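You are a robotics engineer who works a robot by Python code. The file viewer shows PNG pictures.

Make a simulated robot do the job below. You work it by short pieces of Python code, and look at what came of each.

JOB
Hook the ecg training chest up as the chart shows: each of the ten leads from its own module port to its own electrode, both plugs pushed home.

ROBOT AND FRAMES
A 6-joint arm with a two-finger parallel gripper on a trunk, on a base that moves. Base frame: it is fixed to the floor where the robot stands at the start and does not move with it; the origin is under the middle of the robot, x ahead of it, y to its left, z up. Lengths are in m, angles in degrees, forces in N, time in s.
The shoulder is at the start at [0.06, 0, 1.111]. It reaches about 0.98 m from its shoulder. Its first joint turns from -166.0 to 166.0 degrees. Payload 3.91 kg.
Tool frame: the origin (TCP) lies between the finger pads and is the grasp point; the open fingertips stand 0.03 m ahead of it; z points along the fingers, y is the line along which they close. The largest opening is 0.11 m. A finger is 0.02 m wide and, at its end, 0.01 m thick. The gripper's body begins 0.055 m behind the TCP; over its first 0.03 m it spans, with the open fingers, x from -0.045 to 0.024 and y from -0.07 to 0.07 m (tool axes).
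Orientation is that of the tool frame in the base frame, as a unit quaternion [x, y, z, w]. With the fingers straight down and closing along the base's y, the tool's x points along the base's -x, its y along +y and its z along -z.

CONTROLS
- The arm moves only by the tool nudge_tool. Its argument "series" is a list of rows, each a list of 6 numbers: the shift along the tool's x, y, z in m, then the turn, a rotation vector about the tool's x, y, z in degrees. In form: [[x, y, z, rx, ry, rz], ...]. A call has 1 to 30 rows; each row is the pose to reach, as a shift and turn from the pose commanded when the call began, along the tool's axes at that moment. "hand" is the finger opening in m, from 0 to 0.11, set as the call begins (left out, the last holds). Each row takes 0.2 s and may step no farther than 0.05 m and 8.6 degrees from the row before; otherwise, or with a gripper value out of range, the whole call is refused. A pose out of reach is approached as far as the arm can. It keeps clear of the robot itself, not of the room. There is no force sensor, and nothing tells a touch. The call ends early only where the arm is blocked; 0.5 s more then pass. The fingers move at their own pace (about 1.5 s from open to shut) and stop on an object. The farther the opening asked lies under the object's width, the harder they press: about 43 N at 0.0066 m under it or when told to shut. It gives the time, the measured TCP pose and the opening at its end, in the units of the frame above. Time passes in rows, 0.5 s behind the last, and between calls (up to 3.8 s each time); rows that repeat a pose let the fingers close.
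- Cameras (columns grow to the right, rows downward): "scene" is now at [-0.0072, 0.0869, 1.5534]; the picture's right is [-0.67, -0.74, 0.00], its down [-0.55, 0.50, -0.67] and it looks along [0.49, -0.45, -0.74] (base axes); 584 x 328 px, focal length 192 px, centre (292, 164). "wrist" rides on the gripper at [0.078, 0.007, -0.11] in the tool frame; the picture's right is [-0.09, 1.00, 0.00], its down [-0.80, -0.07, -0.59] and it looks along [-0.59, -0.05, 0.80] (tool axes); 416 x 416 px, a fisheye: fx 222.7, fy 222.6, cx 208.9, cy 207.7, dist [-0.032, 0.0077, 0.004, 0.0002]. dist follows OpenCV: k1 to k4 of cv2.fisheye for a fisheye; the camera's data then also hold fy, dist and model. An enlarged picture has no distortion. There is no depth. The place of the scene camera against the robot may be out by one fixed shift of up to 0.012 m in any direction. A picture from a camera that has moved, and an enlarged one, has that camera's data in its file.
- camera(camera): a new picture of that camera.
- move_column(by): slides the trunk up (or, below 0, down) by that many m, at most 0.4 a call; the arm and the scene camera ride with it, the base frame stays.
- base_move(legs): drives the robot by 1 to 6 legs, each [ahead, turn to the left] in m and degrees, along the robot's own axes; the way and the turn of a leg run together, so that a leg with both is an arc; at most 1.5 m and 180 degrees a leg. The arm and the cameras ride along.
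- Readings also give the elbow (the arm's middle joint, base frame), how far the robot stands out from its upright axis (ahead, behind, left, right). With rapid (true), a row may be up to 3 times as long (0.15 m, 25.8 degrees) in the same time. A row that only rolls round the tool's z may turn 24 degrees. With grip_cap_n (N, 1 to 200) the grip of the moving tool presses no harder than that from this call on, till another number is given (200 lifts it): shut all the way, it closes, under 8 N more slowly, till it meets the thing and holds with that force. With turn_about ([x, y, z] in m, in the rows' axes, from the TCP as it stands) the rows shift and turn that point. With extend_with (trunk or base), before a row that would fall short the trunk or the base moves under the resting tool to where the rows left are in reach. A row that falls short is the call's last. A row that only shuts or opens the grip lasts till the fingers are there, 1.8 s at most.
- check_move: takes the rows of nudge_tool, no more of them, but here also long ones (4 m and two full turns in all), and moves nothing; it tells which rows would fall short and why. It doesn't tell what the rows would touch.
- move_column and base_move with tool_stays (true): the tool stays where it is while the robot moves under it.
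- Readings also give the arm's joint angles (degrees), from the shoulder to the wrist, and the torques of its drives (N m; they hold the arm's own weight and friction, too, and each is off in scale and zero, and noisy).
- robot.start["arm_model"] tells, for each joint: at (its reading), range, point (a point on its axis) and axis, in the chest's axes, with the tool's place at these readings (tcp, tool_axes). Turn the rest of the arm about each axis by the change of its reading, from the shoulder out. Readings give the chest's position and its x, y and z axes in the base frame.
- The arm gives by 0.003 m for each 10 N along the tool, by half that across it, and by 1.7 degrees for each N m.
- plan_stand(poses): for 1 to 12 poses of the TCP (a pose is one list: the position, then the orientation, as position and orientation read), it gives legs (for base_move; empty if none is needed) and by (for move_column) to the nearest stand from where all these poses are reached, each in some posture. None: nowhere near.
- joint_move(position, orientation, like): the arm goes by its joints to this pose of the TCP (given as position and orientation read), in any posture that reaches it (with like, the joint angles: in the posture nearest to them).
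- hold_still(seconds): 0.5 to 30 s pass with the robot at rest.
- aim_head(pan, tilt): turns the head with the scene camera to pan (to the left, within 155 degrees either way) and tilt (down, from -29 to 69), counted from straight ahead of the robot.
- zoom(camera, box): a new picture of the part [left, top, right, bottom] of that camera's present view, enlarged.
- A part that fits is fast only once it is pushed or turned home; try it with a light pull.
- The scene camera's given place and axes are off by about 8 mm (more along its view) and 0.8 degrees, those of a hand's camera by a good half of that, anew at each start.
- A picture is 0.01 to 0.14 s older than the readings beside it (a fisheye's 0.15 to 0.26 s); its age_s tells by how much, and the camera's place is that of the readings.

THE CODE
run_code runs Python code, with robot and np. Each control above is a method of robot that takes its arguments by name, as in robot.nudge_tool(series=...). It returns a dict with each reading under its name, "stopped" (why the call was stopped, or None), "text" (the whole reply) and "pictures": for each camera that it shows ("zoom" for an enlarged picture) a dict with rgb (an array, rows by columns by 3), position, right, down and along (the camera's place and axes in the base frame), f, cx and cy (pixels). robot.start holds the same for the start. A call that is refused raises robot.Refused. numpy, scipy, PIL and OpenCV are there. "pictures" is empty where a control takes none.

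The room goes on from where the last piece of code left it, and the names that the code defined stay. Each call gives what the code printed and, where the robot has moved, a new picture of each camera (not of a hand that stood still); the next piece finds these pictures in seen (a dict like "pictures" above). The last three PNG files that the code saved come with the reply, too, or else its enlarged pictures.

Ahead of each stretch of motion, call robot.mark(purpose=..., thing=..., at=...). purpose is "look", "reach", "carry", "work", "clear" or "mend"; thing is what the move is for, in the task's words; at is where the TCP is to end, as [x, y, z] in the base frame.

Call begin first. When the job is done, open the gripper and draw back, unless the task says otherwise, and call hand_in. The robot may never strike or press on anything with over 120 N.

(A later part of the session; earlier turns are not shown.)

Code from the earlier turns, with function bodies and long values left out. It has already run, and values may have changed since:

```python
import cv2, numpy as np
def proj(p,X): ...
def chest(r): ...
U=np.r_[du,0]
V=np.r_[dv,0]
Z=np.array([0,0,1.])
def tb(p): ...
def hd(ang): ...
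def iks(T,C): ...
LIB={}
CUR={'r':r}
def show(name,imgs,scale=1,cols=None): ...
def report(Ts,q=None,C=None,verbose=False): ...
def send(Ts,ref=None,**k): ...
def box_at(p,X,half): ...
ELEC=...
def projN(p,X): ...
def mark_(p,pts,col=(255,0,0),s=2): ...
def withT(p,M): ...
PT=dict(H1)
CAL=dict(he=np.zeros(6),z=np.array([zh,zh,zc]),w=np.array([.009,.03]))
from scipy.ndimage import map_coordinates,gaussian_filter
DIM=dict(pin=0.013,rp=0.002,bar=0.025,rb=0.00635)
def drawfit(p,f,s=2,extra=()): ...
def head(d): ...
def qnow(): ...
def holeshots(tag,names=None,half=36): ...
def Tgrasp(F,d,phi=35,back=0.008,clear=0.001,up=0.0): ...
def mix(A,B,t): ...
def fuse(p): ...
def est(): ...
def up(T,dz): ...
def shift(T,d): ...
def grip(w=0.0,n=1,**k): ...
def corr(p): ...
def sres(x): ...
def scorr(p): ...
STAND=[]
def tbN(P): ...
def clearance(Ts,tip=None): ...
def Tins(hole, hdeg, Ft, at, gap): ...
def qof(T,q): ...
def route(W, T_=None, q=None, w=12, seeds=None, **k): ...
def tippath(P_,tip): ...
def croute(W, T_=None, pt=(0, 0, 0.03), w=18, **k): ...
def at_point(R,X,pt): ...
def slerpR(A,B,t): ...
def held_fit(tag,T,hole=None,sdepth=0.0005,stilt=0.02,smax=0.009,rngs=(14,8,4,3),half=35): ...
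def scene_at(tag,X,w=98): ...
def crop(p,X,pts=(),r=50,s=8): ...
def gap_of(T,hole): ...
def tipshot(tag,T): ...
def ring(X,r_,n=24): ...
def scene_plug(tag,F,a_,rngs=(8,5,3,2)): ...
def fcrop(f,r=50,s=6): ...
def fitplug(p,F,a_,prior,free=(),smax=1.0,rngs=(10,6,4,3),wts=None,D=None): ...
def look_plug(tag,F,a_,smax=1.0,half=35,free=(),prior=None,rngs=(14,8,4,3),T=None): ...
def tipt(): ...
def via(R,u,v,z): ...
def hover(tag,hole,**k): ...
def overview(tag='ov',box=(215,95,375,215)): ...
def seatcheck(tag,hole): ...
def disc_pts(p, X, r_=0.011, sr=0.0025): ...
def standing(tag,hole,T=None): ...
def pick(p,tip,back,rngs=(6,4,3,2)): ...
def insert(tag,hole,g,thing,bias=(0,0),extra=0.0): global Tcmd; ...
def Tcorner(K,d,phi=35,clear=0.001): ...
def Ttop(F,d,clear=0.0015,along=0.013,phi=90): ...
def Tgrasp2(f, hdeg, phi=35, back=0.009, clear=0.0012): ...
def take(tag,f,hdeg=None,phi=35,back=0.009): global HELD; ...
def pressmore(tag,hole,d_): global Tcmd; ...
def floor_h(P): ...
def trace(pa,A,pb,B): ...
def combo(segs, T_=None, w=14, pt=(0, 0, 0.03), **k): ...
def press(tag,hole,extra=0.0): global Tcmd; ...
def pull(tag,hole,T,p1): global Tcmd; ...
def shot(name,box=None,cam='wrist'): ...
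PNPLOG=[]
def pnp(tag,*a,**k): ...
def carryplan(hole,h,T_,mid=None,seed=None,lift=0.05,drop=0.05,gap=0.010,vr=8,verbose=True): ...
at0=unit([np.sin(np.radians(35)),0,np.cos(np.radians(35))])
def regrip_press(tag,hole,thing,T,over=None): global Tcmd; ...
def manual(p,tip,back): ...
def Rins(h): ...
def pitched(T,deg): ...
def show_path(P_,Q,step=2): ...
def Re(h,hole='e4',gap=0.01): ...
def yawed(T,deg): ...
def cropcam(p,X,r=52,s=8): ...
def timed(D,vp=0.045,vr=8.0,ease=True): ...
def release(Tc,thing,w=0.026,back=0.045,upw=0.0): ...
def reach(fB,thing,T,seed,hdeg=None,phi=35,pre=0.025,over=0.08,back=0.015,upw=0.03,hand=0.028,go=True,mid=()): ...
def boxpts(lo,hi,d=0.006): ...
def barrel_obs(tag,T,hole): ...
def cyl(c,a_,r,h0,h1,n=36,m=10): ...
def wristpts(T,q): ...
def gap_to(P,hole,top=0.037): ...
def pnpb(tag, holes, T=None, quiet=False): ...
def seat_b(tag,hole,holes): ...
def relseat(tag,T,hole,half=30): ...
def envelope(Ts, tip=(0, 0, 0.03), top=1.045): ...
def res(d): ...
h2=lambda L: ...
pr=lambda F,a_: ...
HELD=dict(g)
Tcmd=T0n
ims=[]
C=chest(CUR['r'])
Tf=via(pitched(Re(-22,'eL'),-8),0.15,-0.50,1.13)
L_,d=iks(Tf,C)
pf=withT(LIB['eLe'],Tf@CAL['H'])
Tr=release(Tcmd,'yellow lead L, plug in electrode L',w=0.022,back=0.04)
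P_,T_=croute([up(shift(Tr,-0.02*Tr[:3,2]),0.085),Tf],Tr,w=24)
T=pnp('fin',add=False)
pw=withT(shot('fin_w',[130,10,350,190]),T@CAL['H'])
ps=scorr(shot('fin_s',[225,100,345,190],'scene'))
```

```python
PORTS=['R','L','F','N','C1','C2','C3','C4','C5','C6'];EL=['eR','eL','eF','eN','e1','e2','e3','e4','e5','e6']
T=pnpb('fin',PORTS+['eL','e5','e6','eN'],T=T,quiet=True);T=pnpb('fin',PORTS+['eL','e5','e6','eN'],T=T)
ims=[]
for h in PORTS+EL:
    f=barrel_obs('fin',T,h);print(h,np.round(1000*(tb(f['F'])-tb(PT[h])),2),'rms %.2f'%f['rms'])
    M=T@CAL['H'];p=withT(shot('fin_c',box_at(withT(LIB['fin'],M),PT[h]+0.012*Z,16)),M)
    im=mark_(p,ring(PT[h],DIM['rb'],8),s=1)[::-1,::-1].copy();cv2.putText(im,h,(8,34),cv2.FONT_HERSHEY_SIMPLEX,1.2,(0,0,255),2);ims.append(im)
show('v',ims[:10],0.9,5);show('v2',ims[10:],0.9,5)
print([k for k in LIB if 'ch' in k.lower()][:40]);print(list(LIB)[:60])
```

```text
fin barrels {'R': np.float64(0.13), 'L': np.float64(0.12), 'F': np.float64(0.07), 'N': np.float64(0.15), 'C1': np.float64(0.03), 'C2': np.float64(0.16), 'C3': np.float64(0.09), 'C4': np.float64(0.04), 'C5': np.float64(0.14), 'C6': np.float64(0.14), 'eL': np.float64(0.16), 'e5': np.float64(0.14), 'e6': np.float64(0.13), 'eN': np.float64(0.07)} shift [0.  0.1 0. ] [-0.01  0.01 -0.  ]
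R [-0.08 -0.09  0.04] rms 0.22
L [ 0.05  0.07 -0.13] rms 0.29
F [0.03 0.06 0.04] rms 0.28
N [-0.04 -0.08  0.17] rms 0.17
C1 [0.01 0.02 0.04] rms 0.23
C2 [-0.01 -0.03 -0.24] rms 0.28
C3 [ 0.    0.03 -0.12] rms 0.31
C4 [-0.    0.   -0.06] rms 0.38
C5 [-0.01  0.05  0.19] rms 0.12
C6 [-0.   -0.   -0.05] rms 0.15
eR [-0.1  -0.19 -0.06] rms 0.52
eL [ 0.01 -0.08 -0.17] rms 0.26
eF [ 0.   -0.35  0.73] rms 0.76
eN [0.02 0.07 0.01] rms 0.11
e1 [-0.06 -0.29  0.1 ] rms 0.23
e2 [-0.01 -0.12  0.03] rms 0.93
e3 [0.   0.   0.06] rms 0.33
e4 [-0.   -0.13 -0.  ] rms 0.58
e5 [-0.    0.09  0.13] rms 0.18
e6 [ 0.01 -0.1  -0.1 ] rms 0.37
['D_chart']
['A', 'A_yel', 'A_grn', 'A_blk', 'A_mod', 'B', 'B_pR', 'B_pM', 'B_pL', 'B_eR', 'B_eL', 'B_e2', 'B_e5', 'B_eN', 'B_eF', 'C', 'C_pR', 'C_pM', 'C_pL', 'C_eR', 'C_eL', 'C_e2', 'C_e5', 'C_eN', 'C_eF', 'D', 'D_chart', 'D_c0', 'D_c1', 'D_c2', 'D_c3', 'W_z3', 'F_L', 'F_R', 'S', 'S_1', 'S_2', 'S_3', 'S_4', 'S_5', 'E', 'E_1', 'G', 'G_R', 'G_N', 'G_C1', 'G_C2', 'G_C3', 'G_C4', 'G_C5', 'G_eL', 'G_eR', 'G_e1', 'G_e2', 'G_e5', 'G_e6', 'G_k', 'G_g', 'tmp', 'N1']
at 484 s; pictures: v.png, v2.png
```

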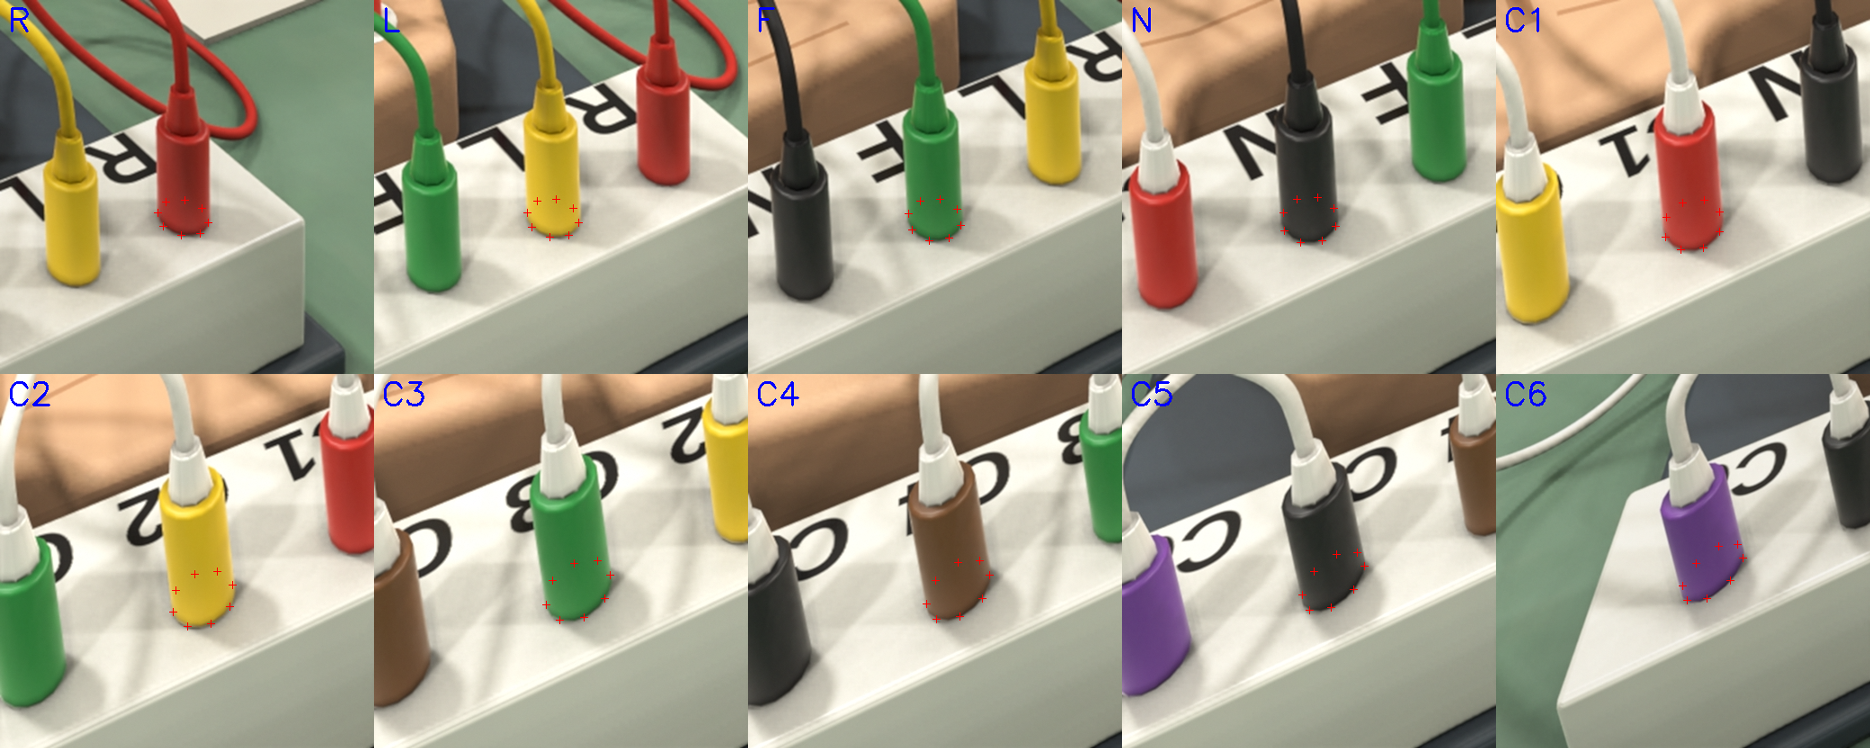

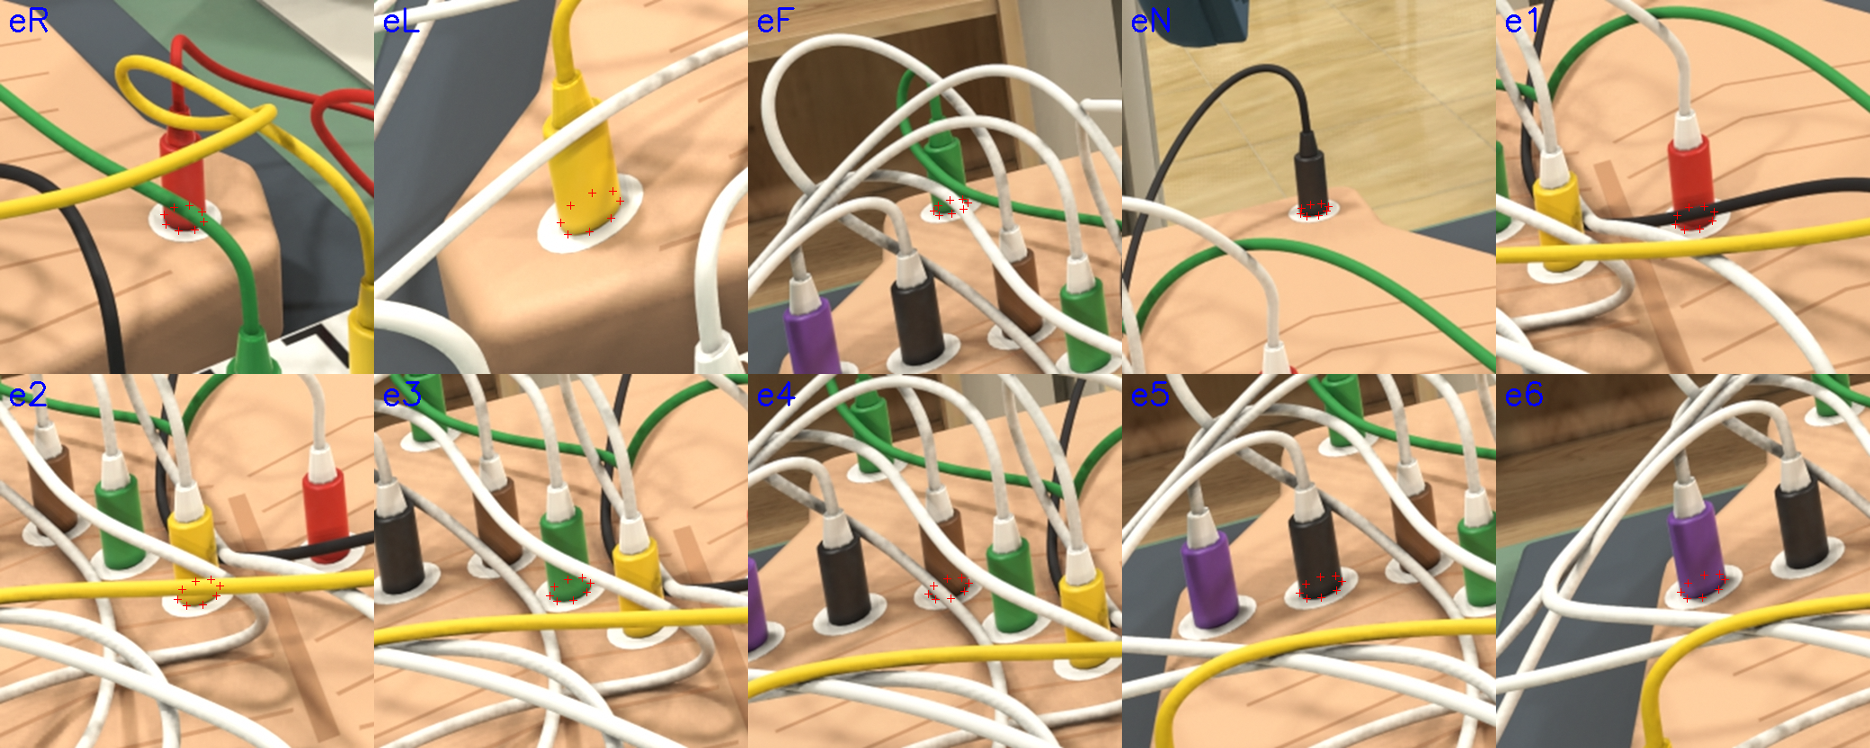

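```python
M=T@CAL['H'];ims=[]
for h in['eF','eN']:
    p=withT(shot('fin_'+h,box_at(withT(LIB['fin'],M),PT[h]+0.008*Z,8)),M);im=cv2.resize(p['rgb'],None,fx=2,fy=2,interpolation=cv2.INTER_CUBIC)
    for X,c in [(x,(255,0,0)) for x in ring(PT[h],DIM['rb'],16)]+[(x,(0,0,255)) for x in ring(PT[h],0.011,20)]+[(x,(255,0,255)) for x in ring(PT[h]+DIM['bar']*Z,DIM['rb'],16)]:
        uv=proj(p,X);cv2.circle(im,(int(round(uv[0]*2)),int(round(uv[1]*2))),2,c,-1)
    ims.append(im[::-1,::-1])
show('v',ims)
show('v2',[LIB['D_chart']['rgb']],2.5)
```

```text
at 484 s; pictures: v.png, v2.png
```

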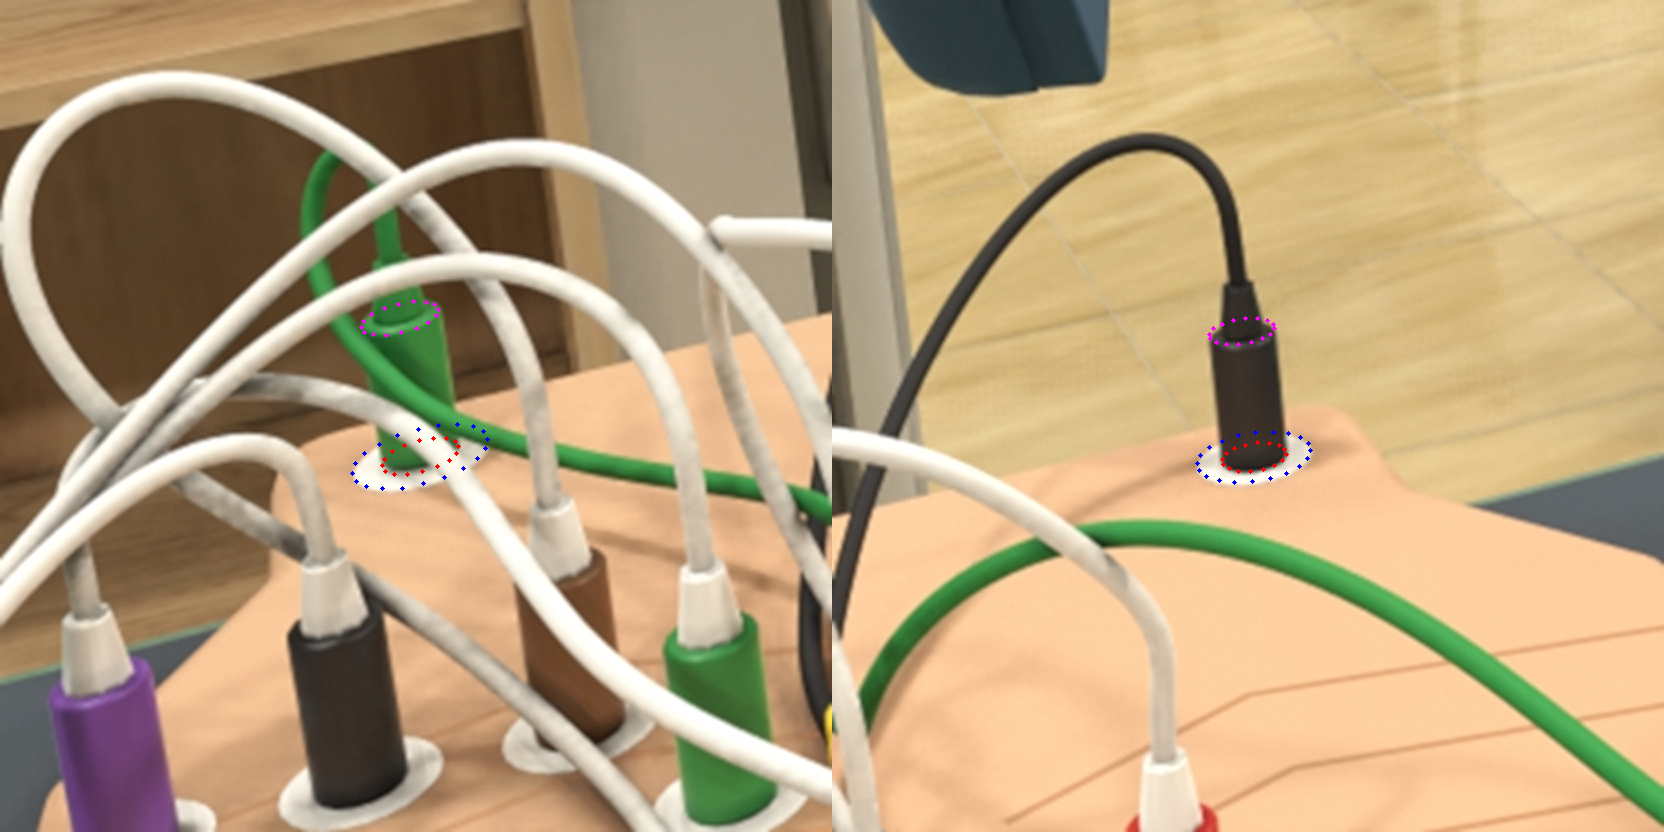

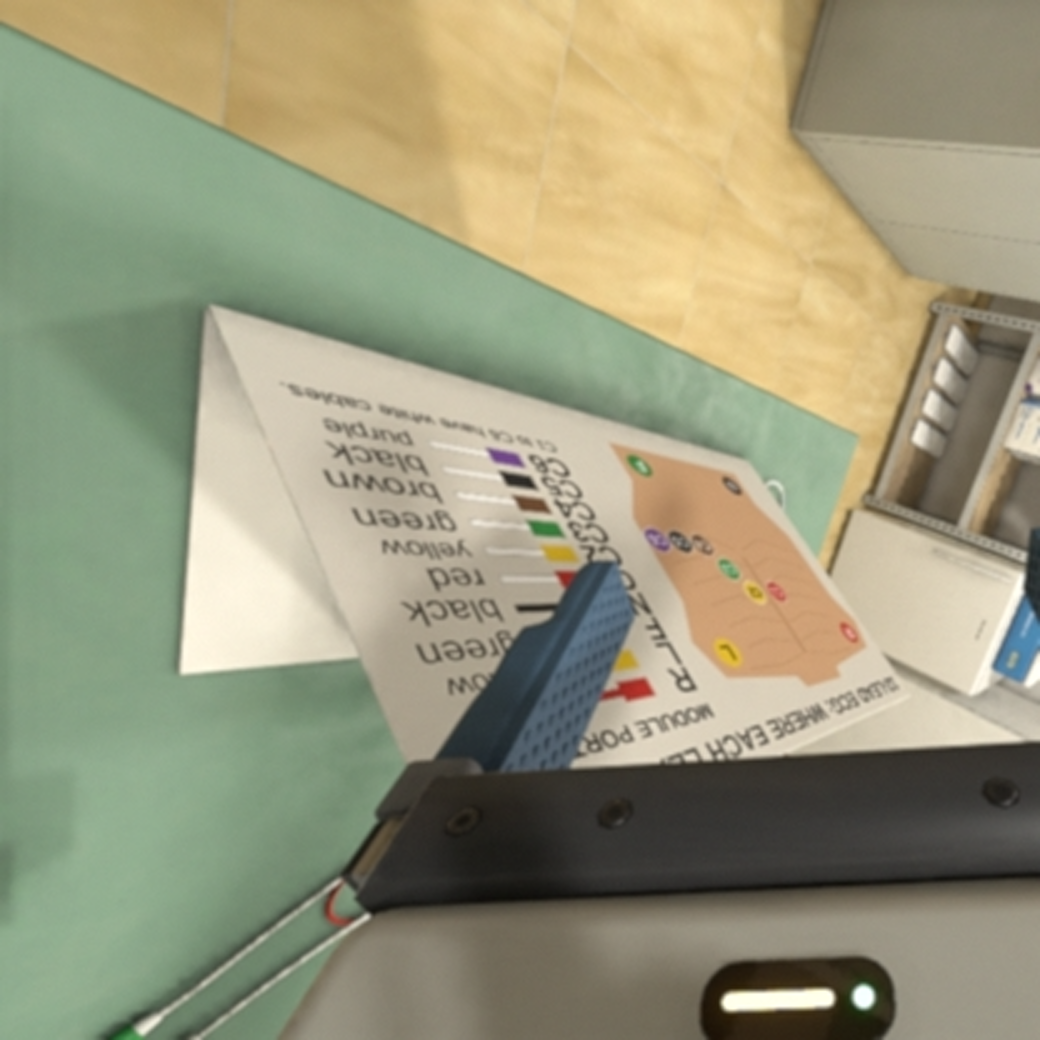

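```python
def edge_z(p,X,r_,angs,dz=0.0,rng=0.002):
    # height at which the strongest edge crosses the near rim of a circle round X
    img=p['rgb'].astype(float);s=np.arange(-rng,rng,0.00005);out=[]
    for a_ in angs:
        uv=projN(p,X+r_*hd(a_)+(dz+s)[:,None]*Z)-0.5
        c=np.array([map_coordinates(img[...,k],[uv[:,1],uv[:,0]],order=1) for k in range(3)]);gr=np.linalg.norm(np.gradient(gaussian_filter(c,(0,3)),axis=1),axis=0);j=gr.argmax();w_=np.maximum(gr-0.5*gr[j],0)*(np.abs(s-s[j])<0.0007)
        out.append(1000*(w_@s)/w_.sum())
    return np.round(out,2)
ims=[]
for h in['eF','eN','e5','e6','e3']:
    for k in range(2):
        p=withT(shot('fin_'+h,box_at(withT(LIB['fin'],M),PT[h]+0.008*Z,8)),M);a0=head(M[:3,3]-PT[h]);angs=a0+np.array([-45,-35,-25,-15,-5])
        print(h,'foot',edge_z(p,PT[h],DIM['rb'],angs,rng=0.0016),'disc',edge_z(p,PT[h],0.011,angs,rng=0.0012))
    uv=proj(p,PT[h]+0.01*Z).astype(int);im=p['rgb'][uv[1]-65:uv[1]+65,uv[0]-55:uv[0]+55][::-1,::-1];ims.append(im)
show('v',ims[:3],5)
```

```text
eF foot [0.36 0.65 0.63 0.5  0.67] disc [-0.38 -0.26 -0.33 -0.45 -0.25]
eF foot [0.36 0.64 0.63 0.5  0.68] disc [-0.33 -0.24 -0.31 -0.4  -0.25]
eN foot [-0.17 -0.13 -0.18 -0.16 -0.13] disc [-0.46 -0.44 -0.4  -0.43 -0.38]
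eN foot [-0.17 -0.14 -0.22 -0.2  -0.17] disc [-0.31 -0.31 -0.28 -0.3  -0.3 ]
e5 foot [-0.16 -0.3  -0.21 -0.2  -0.24] disc [-0.25 -0.09 -0.17 -0.25 -0.1 ]
e5 foot [-0.17 -0.3  -0.22 -0.2  -0.23] disc [-0.24 -0.09 -0.19 -0.24 -0.08]
e6 foot [ 0.01 -0.03 -0.18 -0.24 -0.13] disc [-0.11 -0.34 -0.79 -0.06 -0.22]
e6 foot [-0.   -0.03 -0.17 -0.24 -0.15] disc [-0.37 -0.77 -0.81 -0.06 -0.23]
e3 foot [-0.1  -0.12 -0.15 -0.24 -0.14] disc [-0.76 -0.04 -0.15 -0.08 -0.18]
e3 foot [-0.1  -0.12 -0.15 -0.23 -0.15] disc [-0.76 -0.04 -0.14 -0.07 -0.17]
at 484 s; pictures: v.png
```

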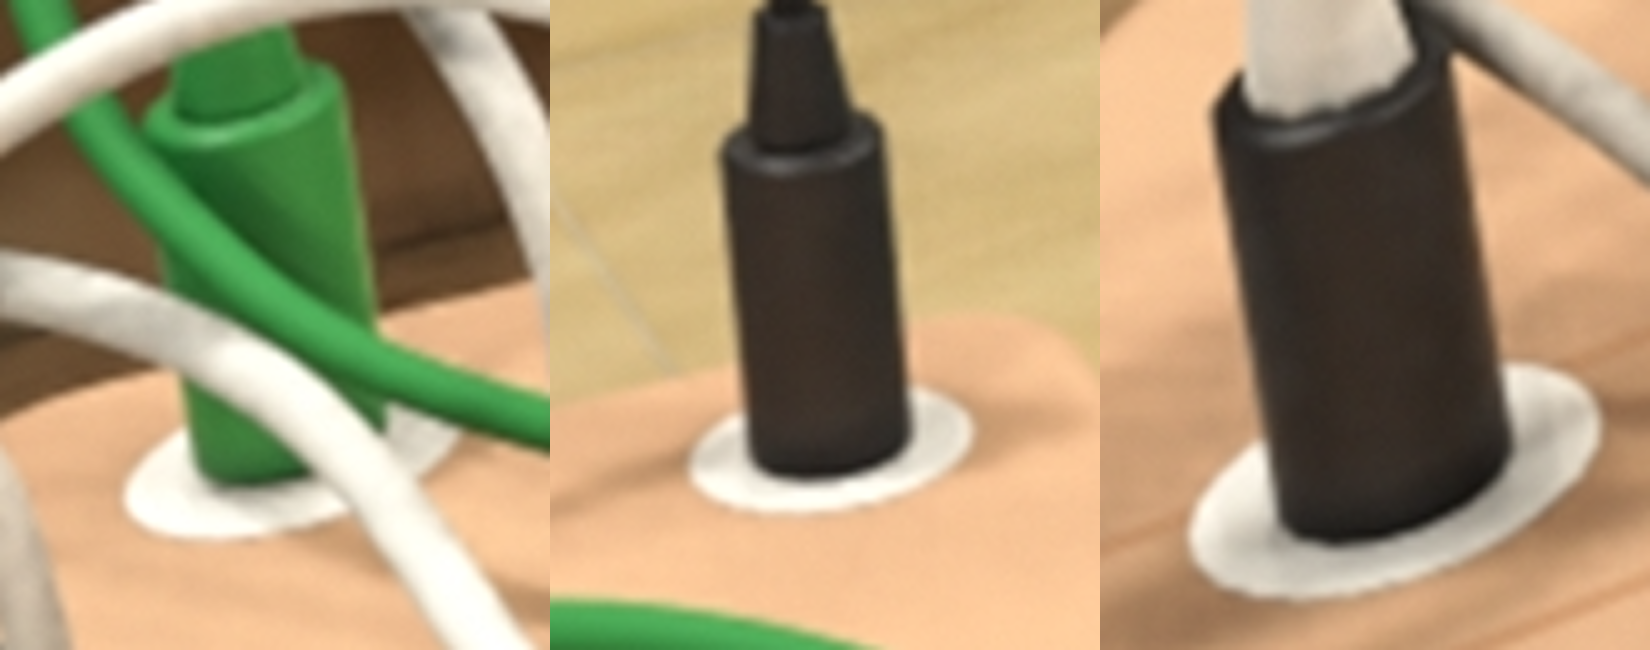

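```python
CUR['r']=robot.hold_still(seconds=10)
shot('fin2');T=pnpb('fin2',PORTS+['eL','e5','e6','eN'],T=T,quiet=True);M=T@CAL['H']
for h in['eF','eN','e5']:
    p=withT(shot('fin2_'+h,box_at(withT(LIB['fin2'],M),PT[h]+0.008*Z,8)),M);a0=head(M[:3,3]-PT[h]);angs=a0+np.array([-45,-35,-25,-15,-5])
    print(h,'foot',edge_z(p,PT[h],DIM['rb'],angs,rng=0.0016),'disc',edge_z(p,PT[h],0.011,angs,rng=0.0012))
for h in ['eR','eL','e1','e2','e3','e4','e6']:
    p=withT(shot('fin2_'+h,box_at(withT(LIB['fin2'],M),PT[h]+0.008*Z,8)),M);a0=head(M[:3,3]-PT[h]);angs=a0+np.arange(-45,46,15)
    print(h,'foot',edge_z(p,PT[h],DIM['rb'],angs,rng=0.0016))
pw=withT(shot('fin2_w',[215,95,325,175]),M);show('v',[pw['rgb'][::-1,::-1]],3)
```

```text
eF foot [0.56 0.51 0.56 0.74 0.65] disc [-0.36 -0.25 -0.3  -0.42 -0.32]
eN foot [-0.17 -0.24 -0.24 -0.21 -0.24] disc [-0.4  -0.23 -0.34 -0.38 -0.22]
e5 foot [-0.18 -0.21 -0.17 -0.27 -0.19] disc [-0.21 -0.17 -0.19 -0.24 -0.2 ]
eR foot [ 0.12  0.09  0.03  0.02 -0.04 -0.12 -0.25]
eL foot [-0.27 -0.24 -0.29 -0.2  -0.23 -0.27 -0.3 ]
e1 foot [ 0.09  0.   -0.13 -0.07 -0.15 -0.19 -0.24]
e2 foot [-0.1  -0.08 -0.17 -0.13 -0.18 -0.21 -0.19]
e3 foot [-0.07 -0.14 -0.22 -0.21 -0.22 -0.25 -0.29]
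e4 foot [ 0.01 -0.47 -0.92  1.28 -0.1  -0.21 -0.23]
e6 foot [-0.1  -0.17 -0.08 -0.24 -0.09 -0.1  -0.18]
at 494 s; pictures: scene, wrist, v.png
```

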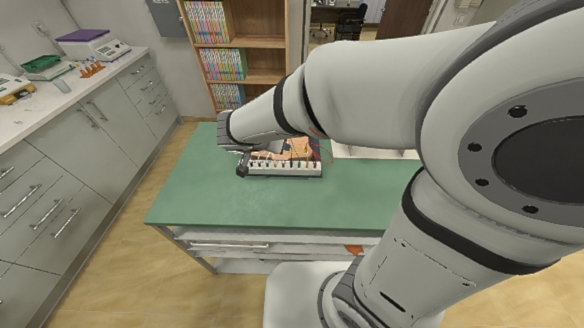

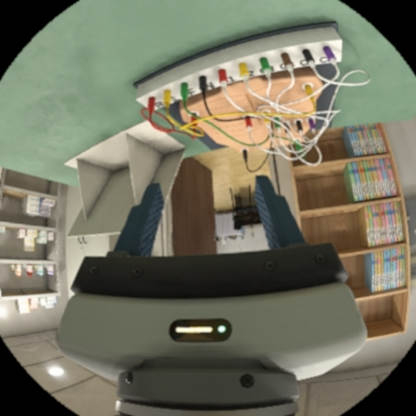

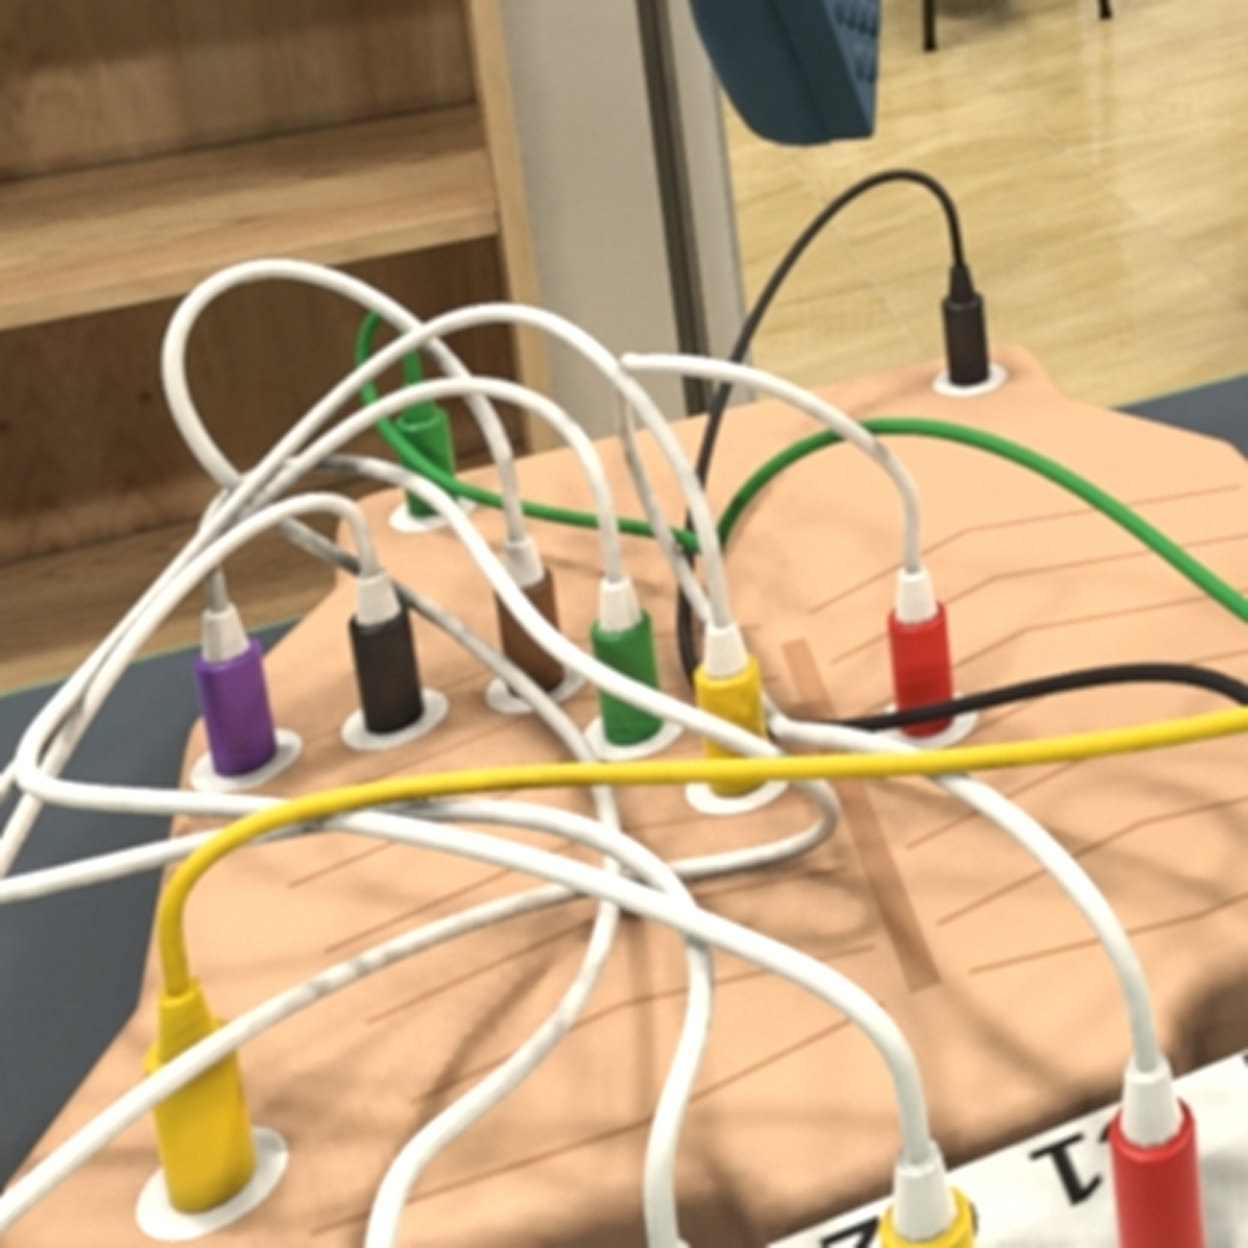

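```python
pA=withT(shot('fin2_g',box_at(withT(LIB['fin2'],M),PT['eF']+0.02*Z,14)),M)
TeL=[x for x in PNPLOG if x[0]=='eLw'][0][1];pB=withT(LIB['eLw_w'],TeL@CAL['H']);pS=scorr(LIB['Y_o2'])
show('v',[pA],2)
uv=proj(pB,PT['eF']).astype(int);print(uv);x0,y0=uv[0]-110,uv[1]-50
uS=proj(pS,PT['eF']).astype(int);print(uS);x1,y1=uS[0]-40,uS[1]-50
show('v2',[cv2.resize(pB['rgb'][y0:y0+110,x0:x0+150],None,fx=6,fy=6,interpolation=cv2.INTER_CUBIC),cv2.resize(pS['rgb'][y1:y1+110,x1:x1+110],None,fx=6,fy=6,interpolation=cv2.INTER_CUBIC)]);print(x0,y0,x1,y1)
```

```text
[335 333]
[237  70]
225 283 197 20
at 494 s; pictures: v.png, v2.png
```

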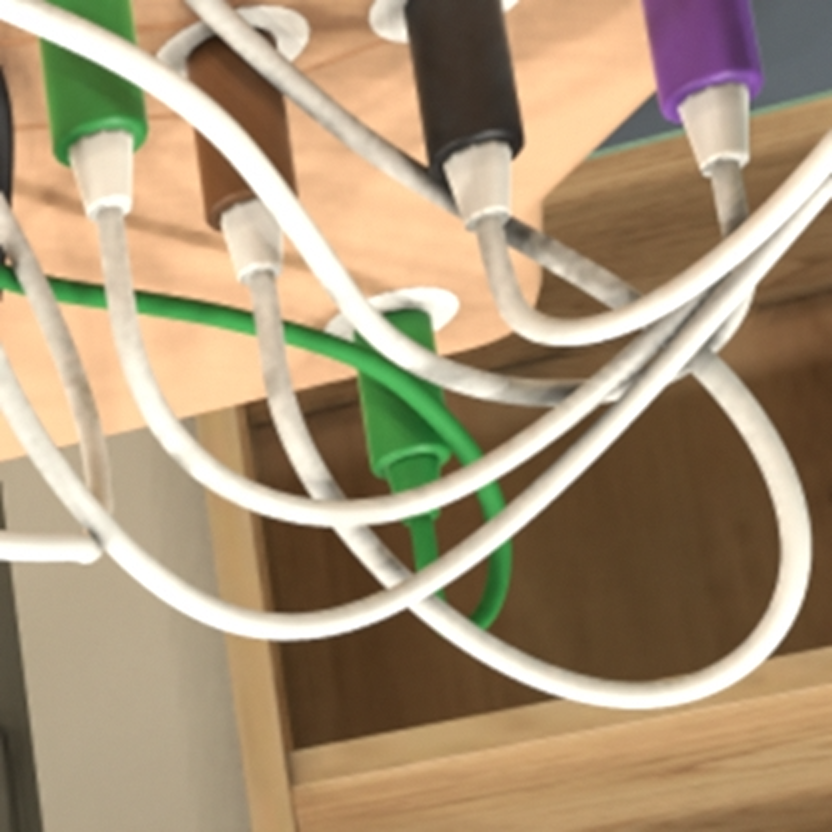

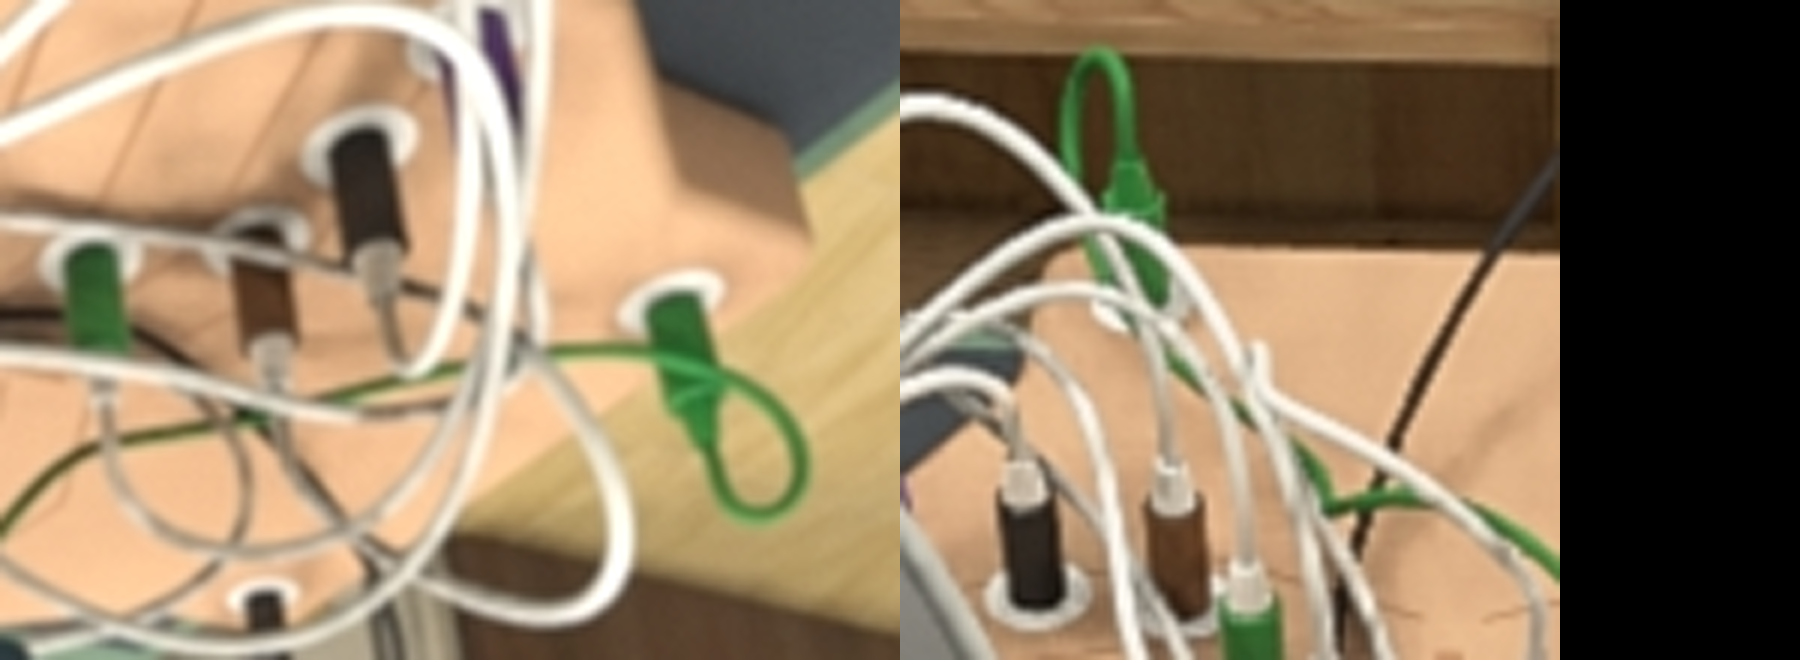

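```python
A=[(x0+x/6,y0+y/6) for x,y in [(720,490),(760,517),(800,480),(790,425),(745,385),(690,362),(630,350),(560,350),(440,372),(330,398),(240,420)]]
B=[(x/2,y/2) for x,y in [(420,520),(428,580),(450,615),(478,622),(500,580),(497,510),(465,445),(420,395),(360,358),(290,335),(200,312),(100,295),(10,280)]]
XG=np.array(trace(pB,A,pA,B));print(np.round(1000*(tbN(XG)-tb(PT['eF']))))
B2=[(x1+(x-900)/6,y1+y/6) for x,y in [(1128,160),(1122,80),(1100,55),(1075,90),(1070,160),(1090,240),(1125,305),(1180,365),(1250,420),(1310,465),(1332,505)]]
XG2=np.array(trace(pB,A,pS,B2));print(np.round(1000*(tbN(XG2)-tb(PT['eF']))))
```

```text
(np.float64(345.0), np.float64(364.6666666666667)) [ 0.5592 -0.4199  0.0485] 0.0
(np.float64(351.6666666666667), np.float64(369.1666666666667)) [ 0.562  -0.4145  0.0565] 0.0011
(np.float64(358.33333333333337), np.float64(363.0)) [ 0.5855 -0.4184  0.0413] 0.0
(np.float64(356.66666666666663), np.float64(353.8333333333333)) [ 0.5894 -0.4198  0.0248] 0.0001
(np.float64(349.1666666666667), np.float64(347.1666666666667)) [ 0.562  -0.4105  0.0269] 0.0
(np.float64(340.0), np.float64(343.3333333333333)) [ 0.5529 -0.4154  0.0199] 0.0
(np.float64(330.0), np.float64(341.3333333333333)) [ 0.5452 -0.4234  0.0132] 0.0
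(np.float64(318.3333333333333), np.float64(341.3333333333333)) [ 0.5387 -0.436   0.0063] 0.0
(np.float64(298.3333333333333), np.float64(345.0)) [ 0.5146 -0.4496  0.0092] 0.0
(np.float64(280.0), np.float64(349.3333333333333)) [ 0.4915 -0.4618  0.014 ] 0.0
(np.float64(265.0), np.float64(353.0)) [ 0.4703 -0.4688  0.0205] 0.0
[[  3.   0.  49.]
 [  6.   6.  57.]
 [ 29.   2.  41.]
 [ 33.   0.  25.]
 [  6.  10.  27.]
 [ -4.   5.  20.]
 [-11.  -3.  13.]
 [-18. -16.   6.]
 [-42. -29.   9.]
 [-65. -42.  14.]
 [-86. -49.  20.]]
(np.float64(345.0), np.float64(364.6666666666667)) [ 0.5461 -0.4112  0.0564] 0.0
(np.float64(351.6666666666667), np.float64(369.1666666666667)) [ 0.5642 -0.416   0.0565] 0.0
(np.float64(358.33333333333337), np.float64(363.0)) [ 0.5795 -0.4148  0.0447] 0.0
(np.float64(356.66666666666663), np.float64(353.8333333333333)) [ 0.5834 -0.4162  0.0285] 0.0001
(np.float64(349.1666666666667), np.float64(347.1666666666667)) [ 0.5581 -0.4081  0.0294] 0.0001
(np.float64(340.0), np.float64(343.3333333333333)) [ 0.5469 -0.4114  0.0243] 0.0001
(np.float64(330.0), np.float64(341.3333333333333)) [ 0.5365 -0.4172  0.0197] 0.0001
(np.float64(318.3333333333333), np.float64(341.3333333333333)) [ 0.524  -0.4245  0.0181] 0.0001
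(np.float64(298.3333333333333), np.float64(345.0)) [ 0.5028 -0.4391  0.0192] 0.0
(np.float64(280.0), np.float64(349.3333333333333)) [ 0.4842 -0.4541  0.0207] 0.0
(np.float64(265.0), np.float64(353.0)) [ 0.4673 -0.4653  0.0234] 0.0
[[-10.   9.  56.]
 [  8.   4.  56.]
 [ 23.   5.  45.]
 [ 27.   4.  28.]
 [  2.  12.  29.]
 [-10.   9.  24.]
 [-20.   3.  20.]
 [-33.  -4.  18.]
 [-54. -19.  19.]
 [-72. -34.  21.]
 [-89. -45.  23.]]
at 494 s; pictures: none, as the robot has not moved
```

```python
FtR=np.array([0.0074,0,0.0455]);HELD.update(Ft=FtR,at=at0)
Tg=Tins(PT['eF'],47,FtR,at0,-DIM['pin']+0.0008);Tpre=shift(Tg,-0.03*Tg[:3,2]);Tup=up(shift(Tg,-0.07*Tg[:3,2]),0.085)
C=chest(CUR['r']);L_,d=iks(Tup,C);qu=[q for q in L_ if q[5]>0][0];print(d,np.round(qu),iks(Tg,C)[1])
P_,T_=combo([('j',Tup,qu),('c',[Tpre])],T,w=20);Q=report(P_);print(clearance(P_,[0,0,0.03]));print(envelope(P_))
for T1,q in list(zip(P_,Q))[::2]:print(tb(T1[:3,3]),np.round([T1[:3,2]@k for k in(U,V,Z)],2),'cam',tb((T1@CAL['H'])[:3,3]),np.round(q).astype(int))
```

```text
0.7195480661499304 [-11.  50.   0.  54.  26.  48. -47.] 0.7333792164413148
16 rows; lim ok True ikerr 0.0000 maxstep [ 5  5  0  7  8  3 16] end [-12  60   0  54  30  40 -52]
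{'body': (61, 15), 'shell': (83, 15), 'cam': (90, 15), 'wrist': (132, 15), 'tip': (42, 15)}
[None, None, 88, 83, 77, 71, 66, 60, 55, 50, 43, 60, 17, -14, -27, -28]
[ 0.1402 -0.4883  1.1672] [ 0.6  -0.26 -0.76] cam [ 0.0121 -0.4305  1.1957] [-44   2   0 123 -52  51  98]
[ 0.2164 -0.481   1.1591] [ 0.46 -0.22 -0.86] cam [ 0.0895 -0.4407  1.2126] [-34  12   0 109 -36  49  66]
[ 0.2932 -0.4755  1.1496] [ 0.36 -0.1  -0.93] cam [ 0.1708 -0.4636  1.2235] [-26  21   0  95 -20  49  35]
[ 0.3667 -0.4717  1.139 ] [ 0.31  0.06 -0.95] cam [ 0.2503 -0.4955  1.2194] [-20  30   0  81  -4  50   7]
[ 0.4342 -0.4685  1.1276] [ 0.32  0.23 -0.92] cam [ 0.3243 -0.5272  1.1987] [-15  39   0  69   9  50 -18]
[ 0.4957 -0.4651  1.1138] [ 0.37  0.37 -0.85] cam [ 0.3933 -0.5517  1.1648] [-12  48   0  58  22  49 -40]
[ 0.525  -0.4539  1.0392] [ 0.39  0.42 -0.82] cam [ 0.4259 -0.5484  1.082 ] [-12  56   0  55  28  42 -50]
[ 0.5309 -0.4476  0.995 ] [ 0.39  0.42 -0.82] cam [ 0.4318 -0.5421  1.0379] [-12  60   0  54  30  40 -52]
at 494 s; pictures: none, as the robot has not moved
```

```python
robot.mark(purpose='mend',thing='green lead F, plug standing 0.8 mm proud in electrode F',at=Tg[:3,3].tolist())
send(P_+[P_[-1]],T_,hand=0.02)
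T=pnp('rF',add=False);f=relseat('rF',T,'eF',half=26)
M=T@CAL['H'];a0=head(M[:3,3]-PT['eF']);print('foot',edge_z(f['p'],PT['eF'],DIM['rb'],a0+np.arange(-30,31,15)),'disc',edge_z(f['p'],PT['eF'],0.011,a0+np.arange(-30,31,15),rng=0.0012))
print('hole in tool',(np.linalg.inv(T)@np.r_[PT['eF'],1])[:3]*1000)
pw=withT(shot('rF_w',[150,100,270,240]),M);show('v',[drawfit(f['p'],f),cv2.resize(pw['rgb'],None,fx=2,fy=2,interpolation=cv2.INTER_CUBIC)])
```

```text
t 497.9 tcp [ 0.533  -0.4475  0.995 ] err mm [ 2.  -0.1  1.2] deg 0.13 open 0.0206 q [-12.0, 60.2, 0.0, 53.3, 29.6, 40.1, -52.0] stopped None
rF pnp {} discs {'eN': 26, 'eF': 28, 'e3': 25, 'e4': 25, 'e6': 17} med 0.32 shift [ 0.5 -2.  -1.2] [ 0.11 -0.05  0.09]
eF disc n 29 res 0.62 front - disc [ 0.04 -0.05  1.09] rms 1.21 elev 33
foot [ 0.35  0.27  0.33  0.53 -0.72] disc [-0.03 -0.07 -0.08 -0.05 -0.12]
hole in tool [10.0935  3.6169 77.3807]
at 498 s; pictures: scene, wrist, v.png
```

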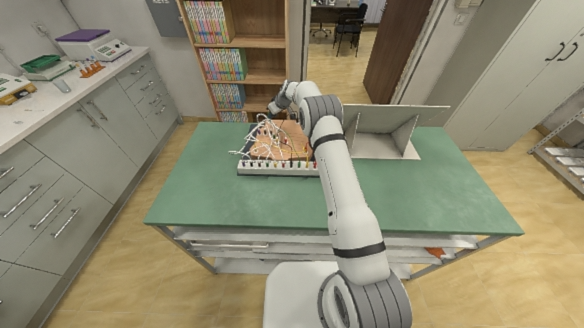

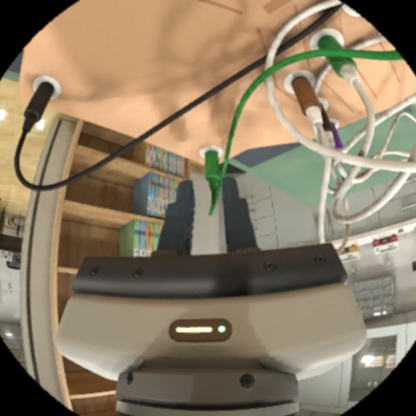

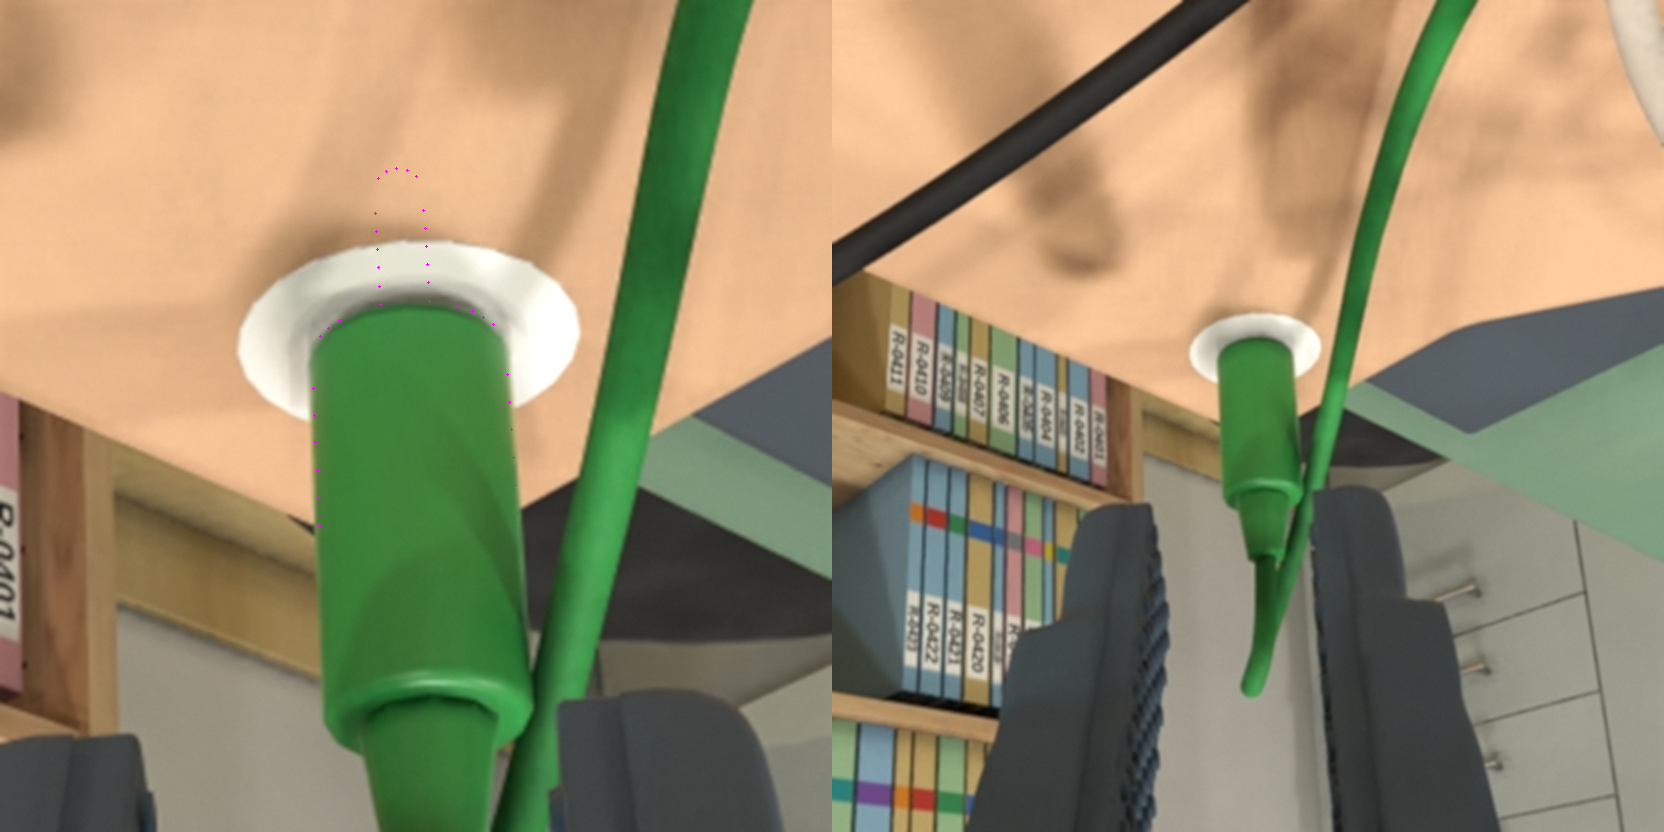

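```python
Tg=Tins(PT['eF'],47,FtR,at0,-DIM['pin']+0.001);Tg1=shift(Tg,-0.0018*Tg[:3,1])
send([shift(Tg1,-0.028*Tg[:3,2]),shift(Tg1,-0.02*Tg[:3,2]),shift(Tg1,-0.011*Tg[:3,2]),shift(Tg1,-0.003*Tg[:3,2]),Tg1,Tg1],T,hand=0.017);Tcmd=Tg1
T=pnp('rG',add=False);print('hole in tool',(np.linalg.inv(T)@np.r_[PT['eF'],1])[:3]*1000,CUR['r']['joint torques'])
pw=withT(shot('rG_w',[160,135,260,245]),T@CAL['H']);show('v',[pw],2.5)
```

```text
t 499.3 tcp [ 0.542  -0.4331  0.9683] err mm [-2.2  2.9 -1.1] deg 0.58 open 0.0175 q [-12.8, 64.6, 0.0, 48.6, 29.3, 40.2, -51.5] stopped None
rG pnp {} discs {'eN': 27, 'eF': 26, 'e3': 20, 'e4': 22, 'e6': 17} med 0.49 shift [ 1.  -2.1 -0.5] [0.05 0.02 0.07]
hole in tool [ 6.1443  0.223  45.8915] [1.76, -26.33, 0.11, -8.28, 0.34, -0.39, -0.13]
at 499 s; pictures: scene, wrist, v.png
```

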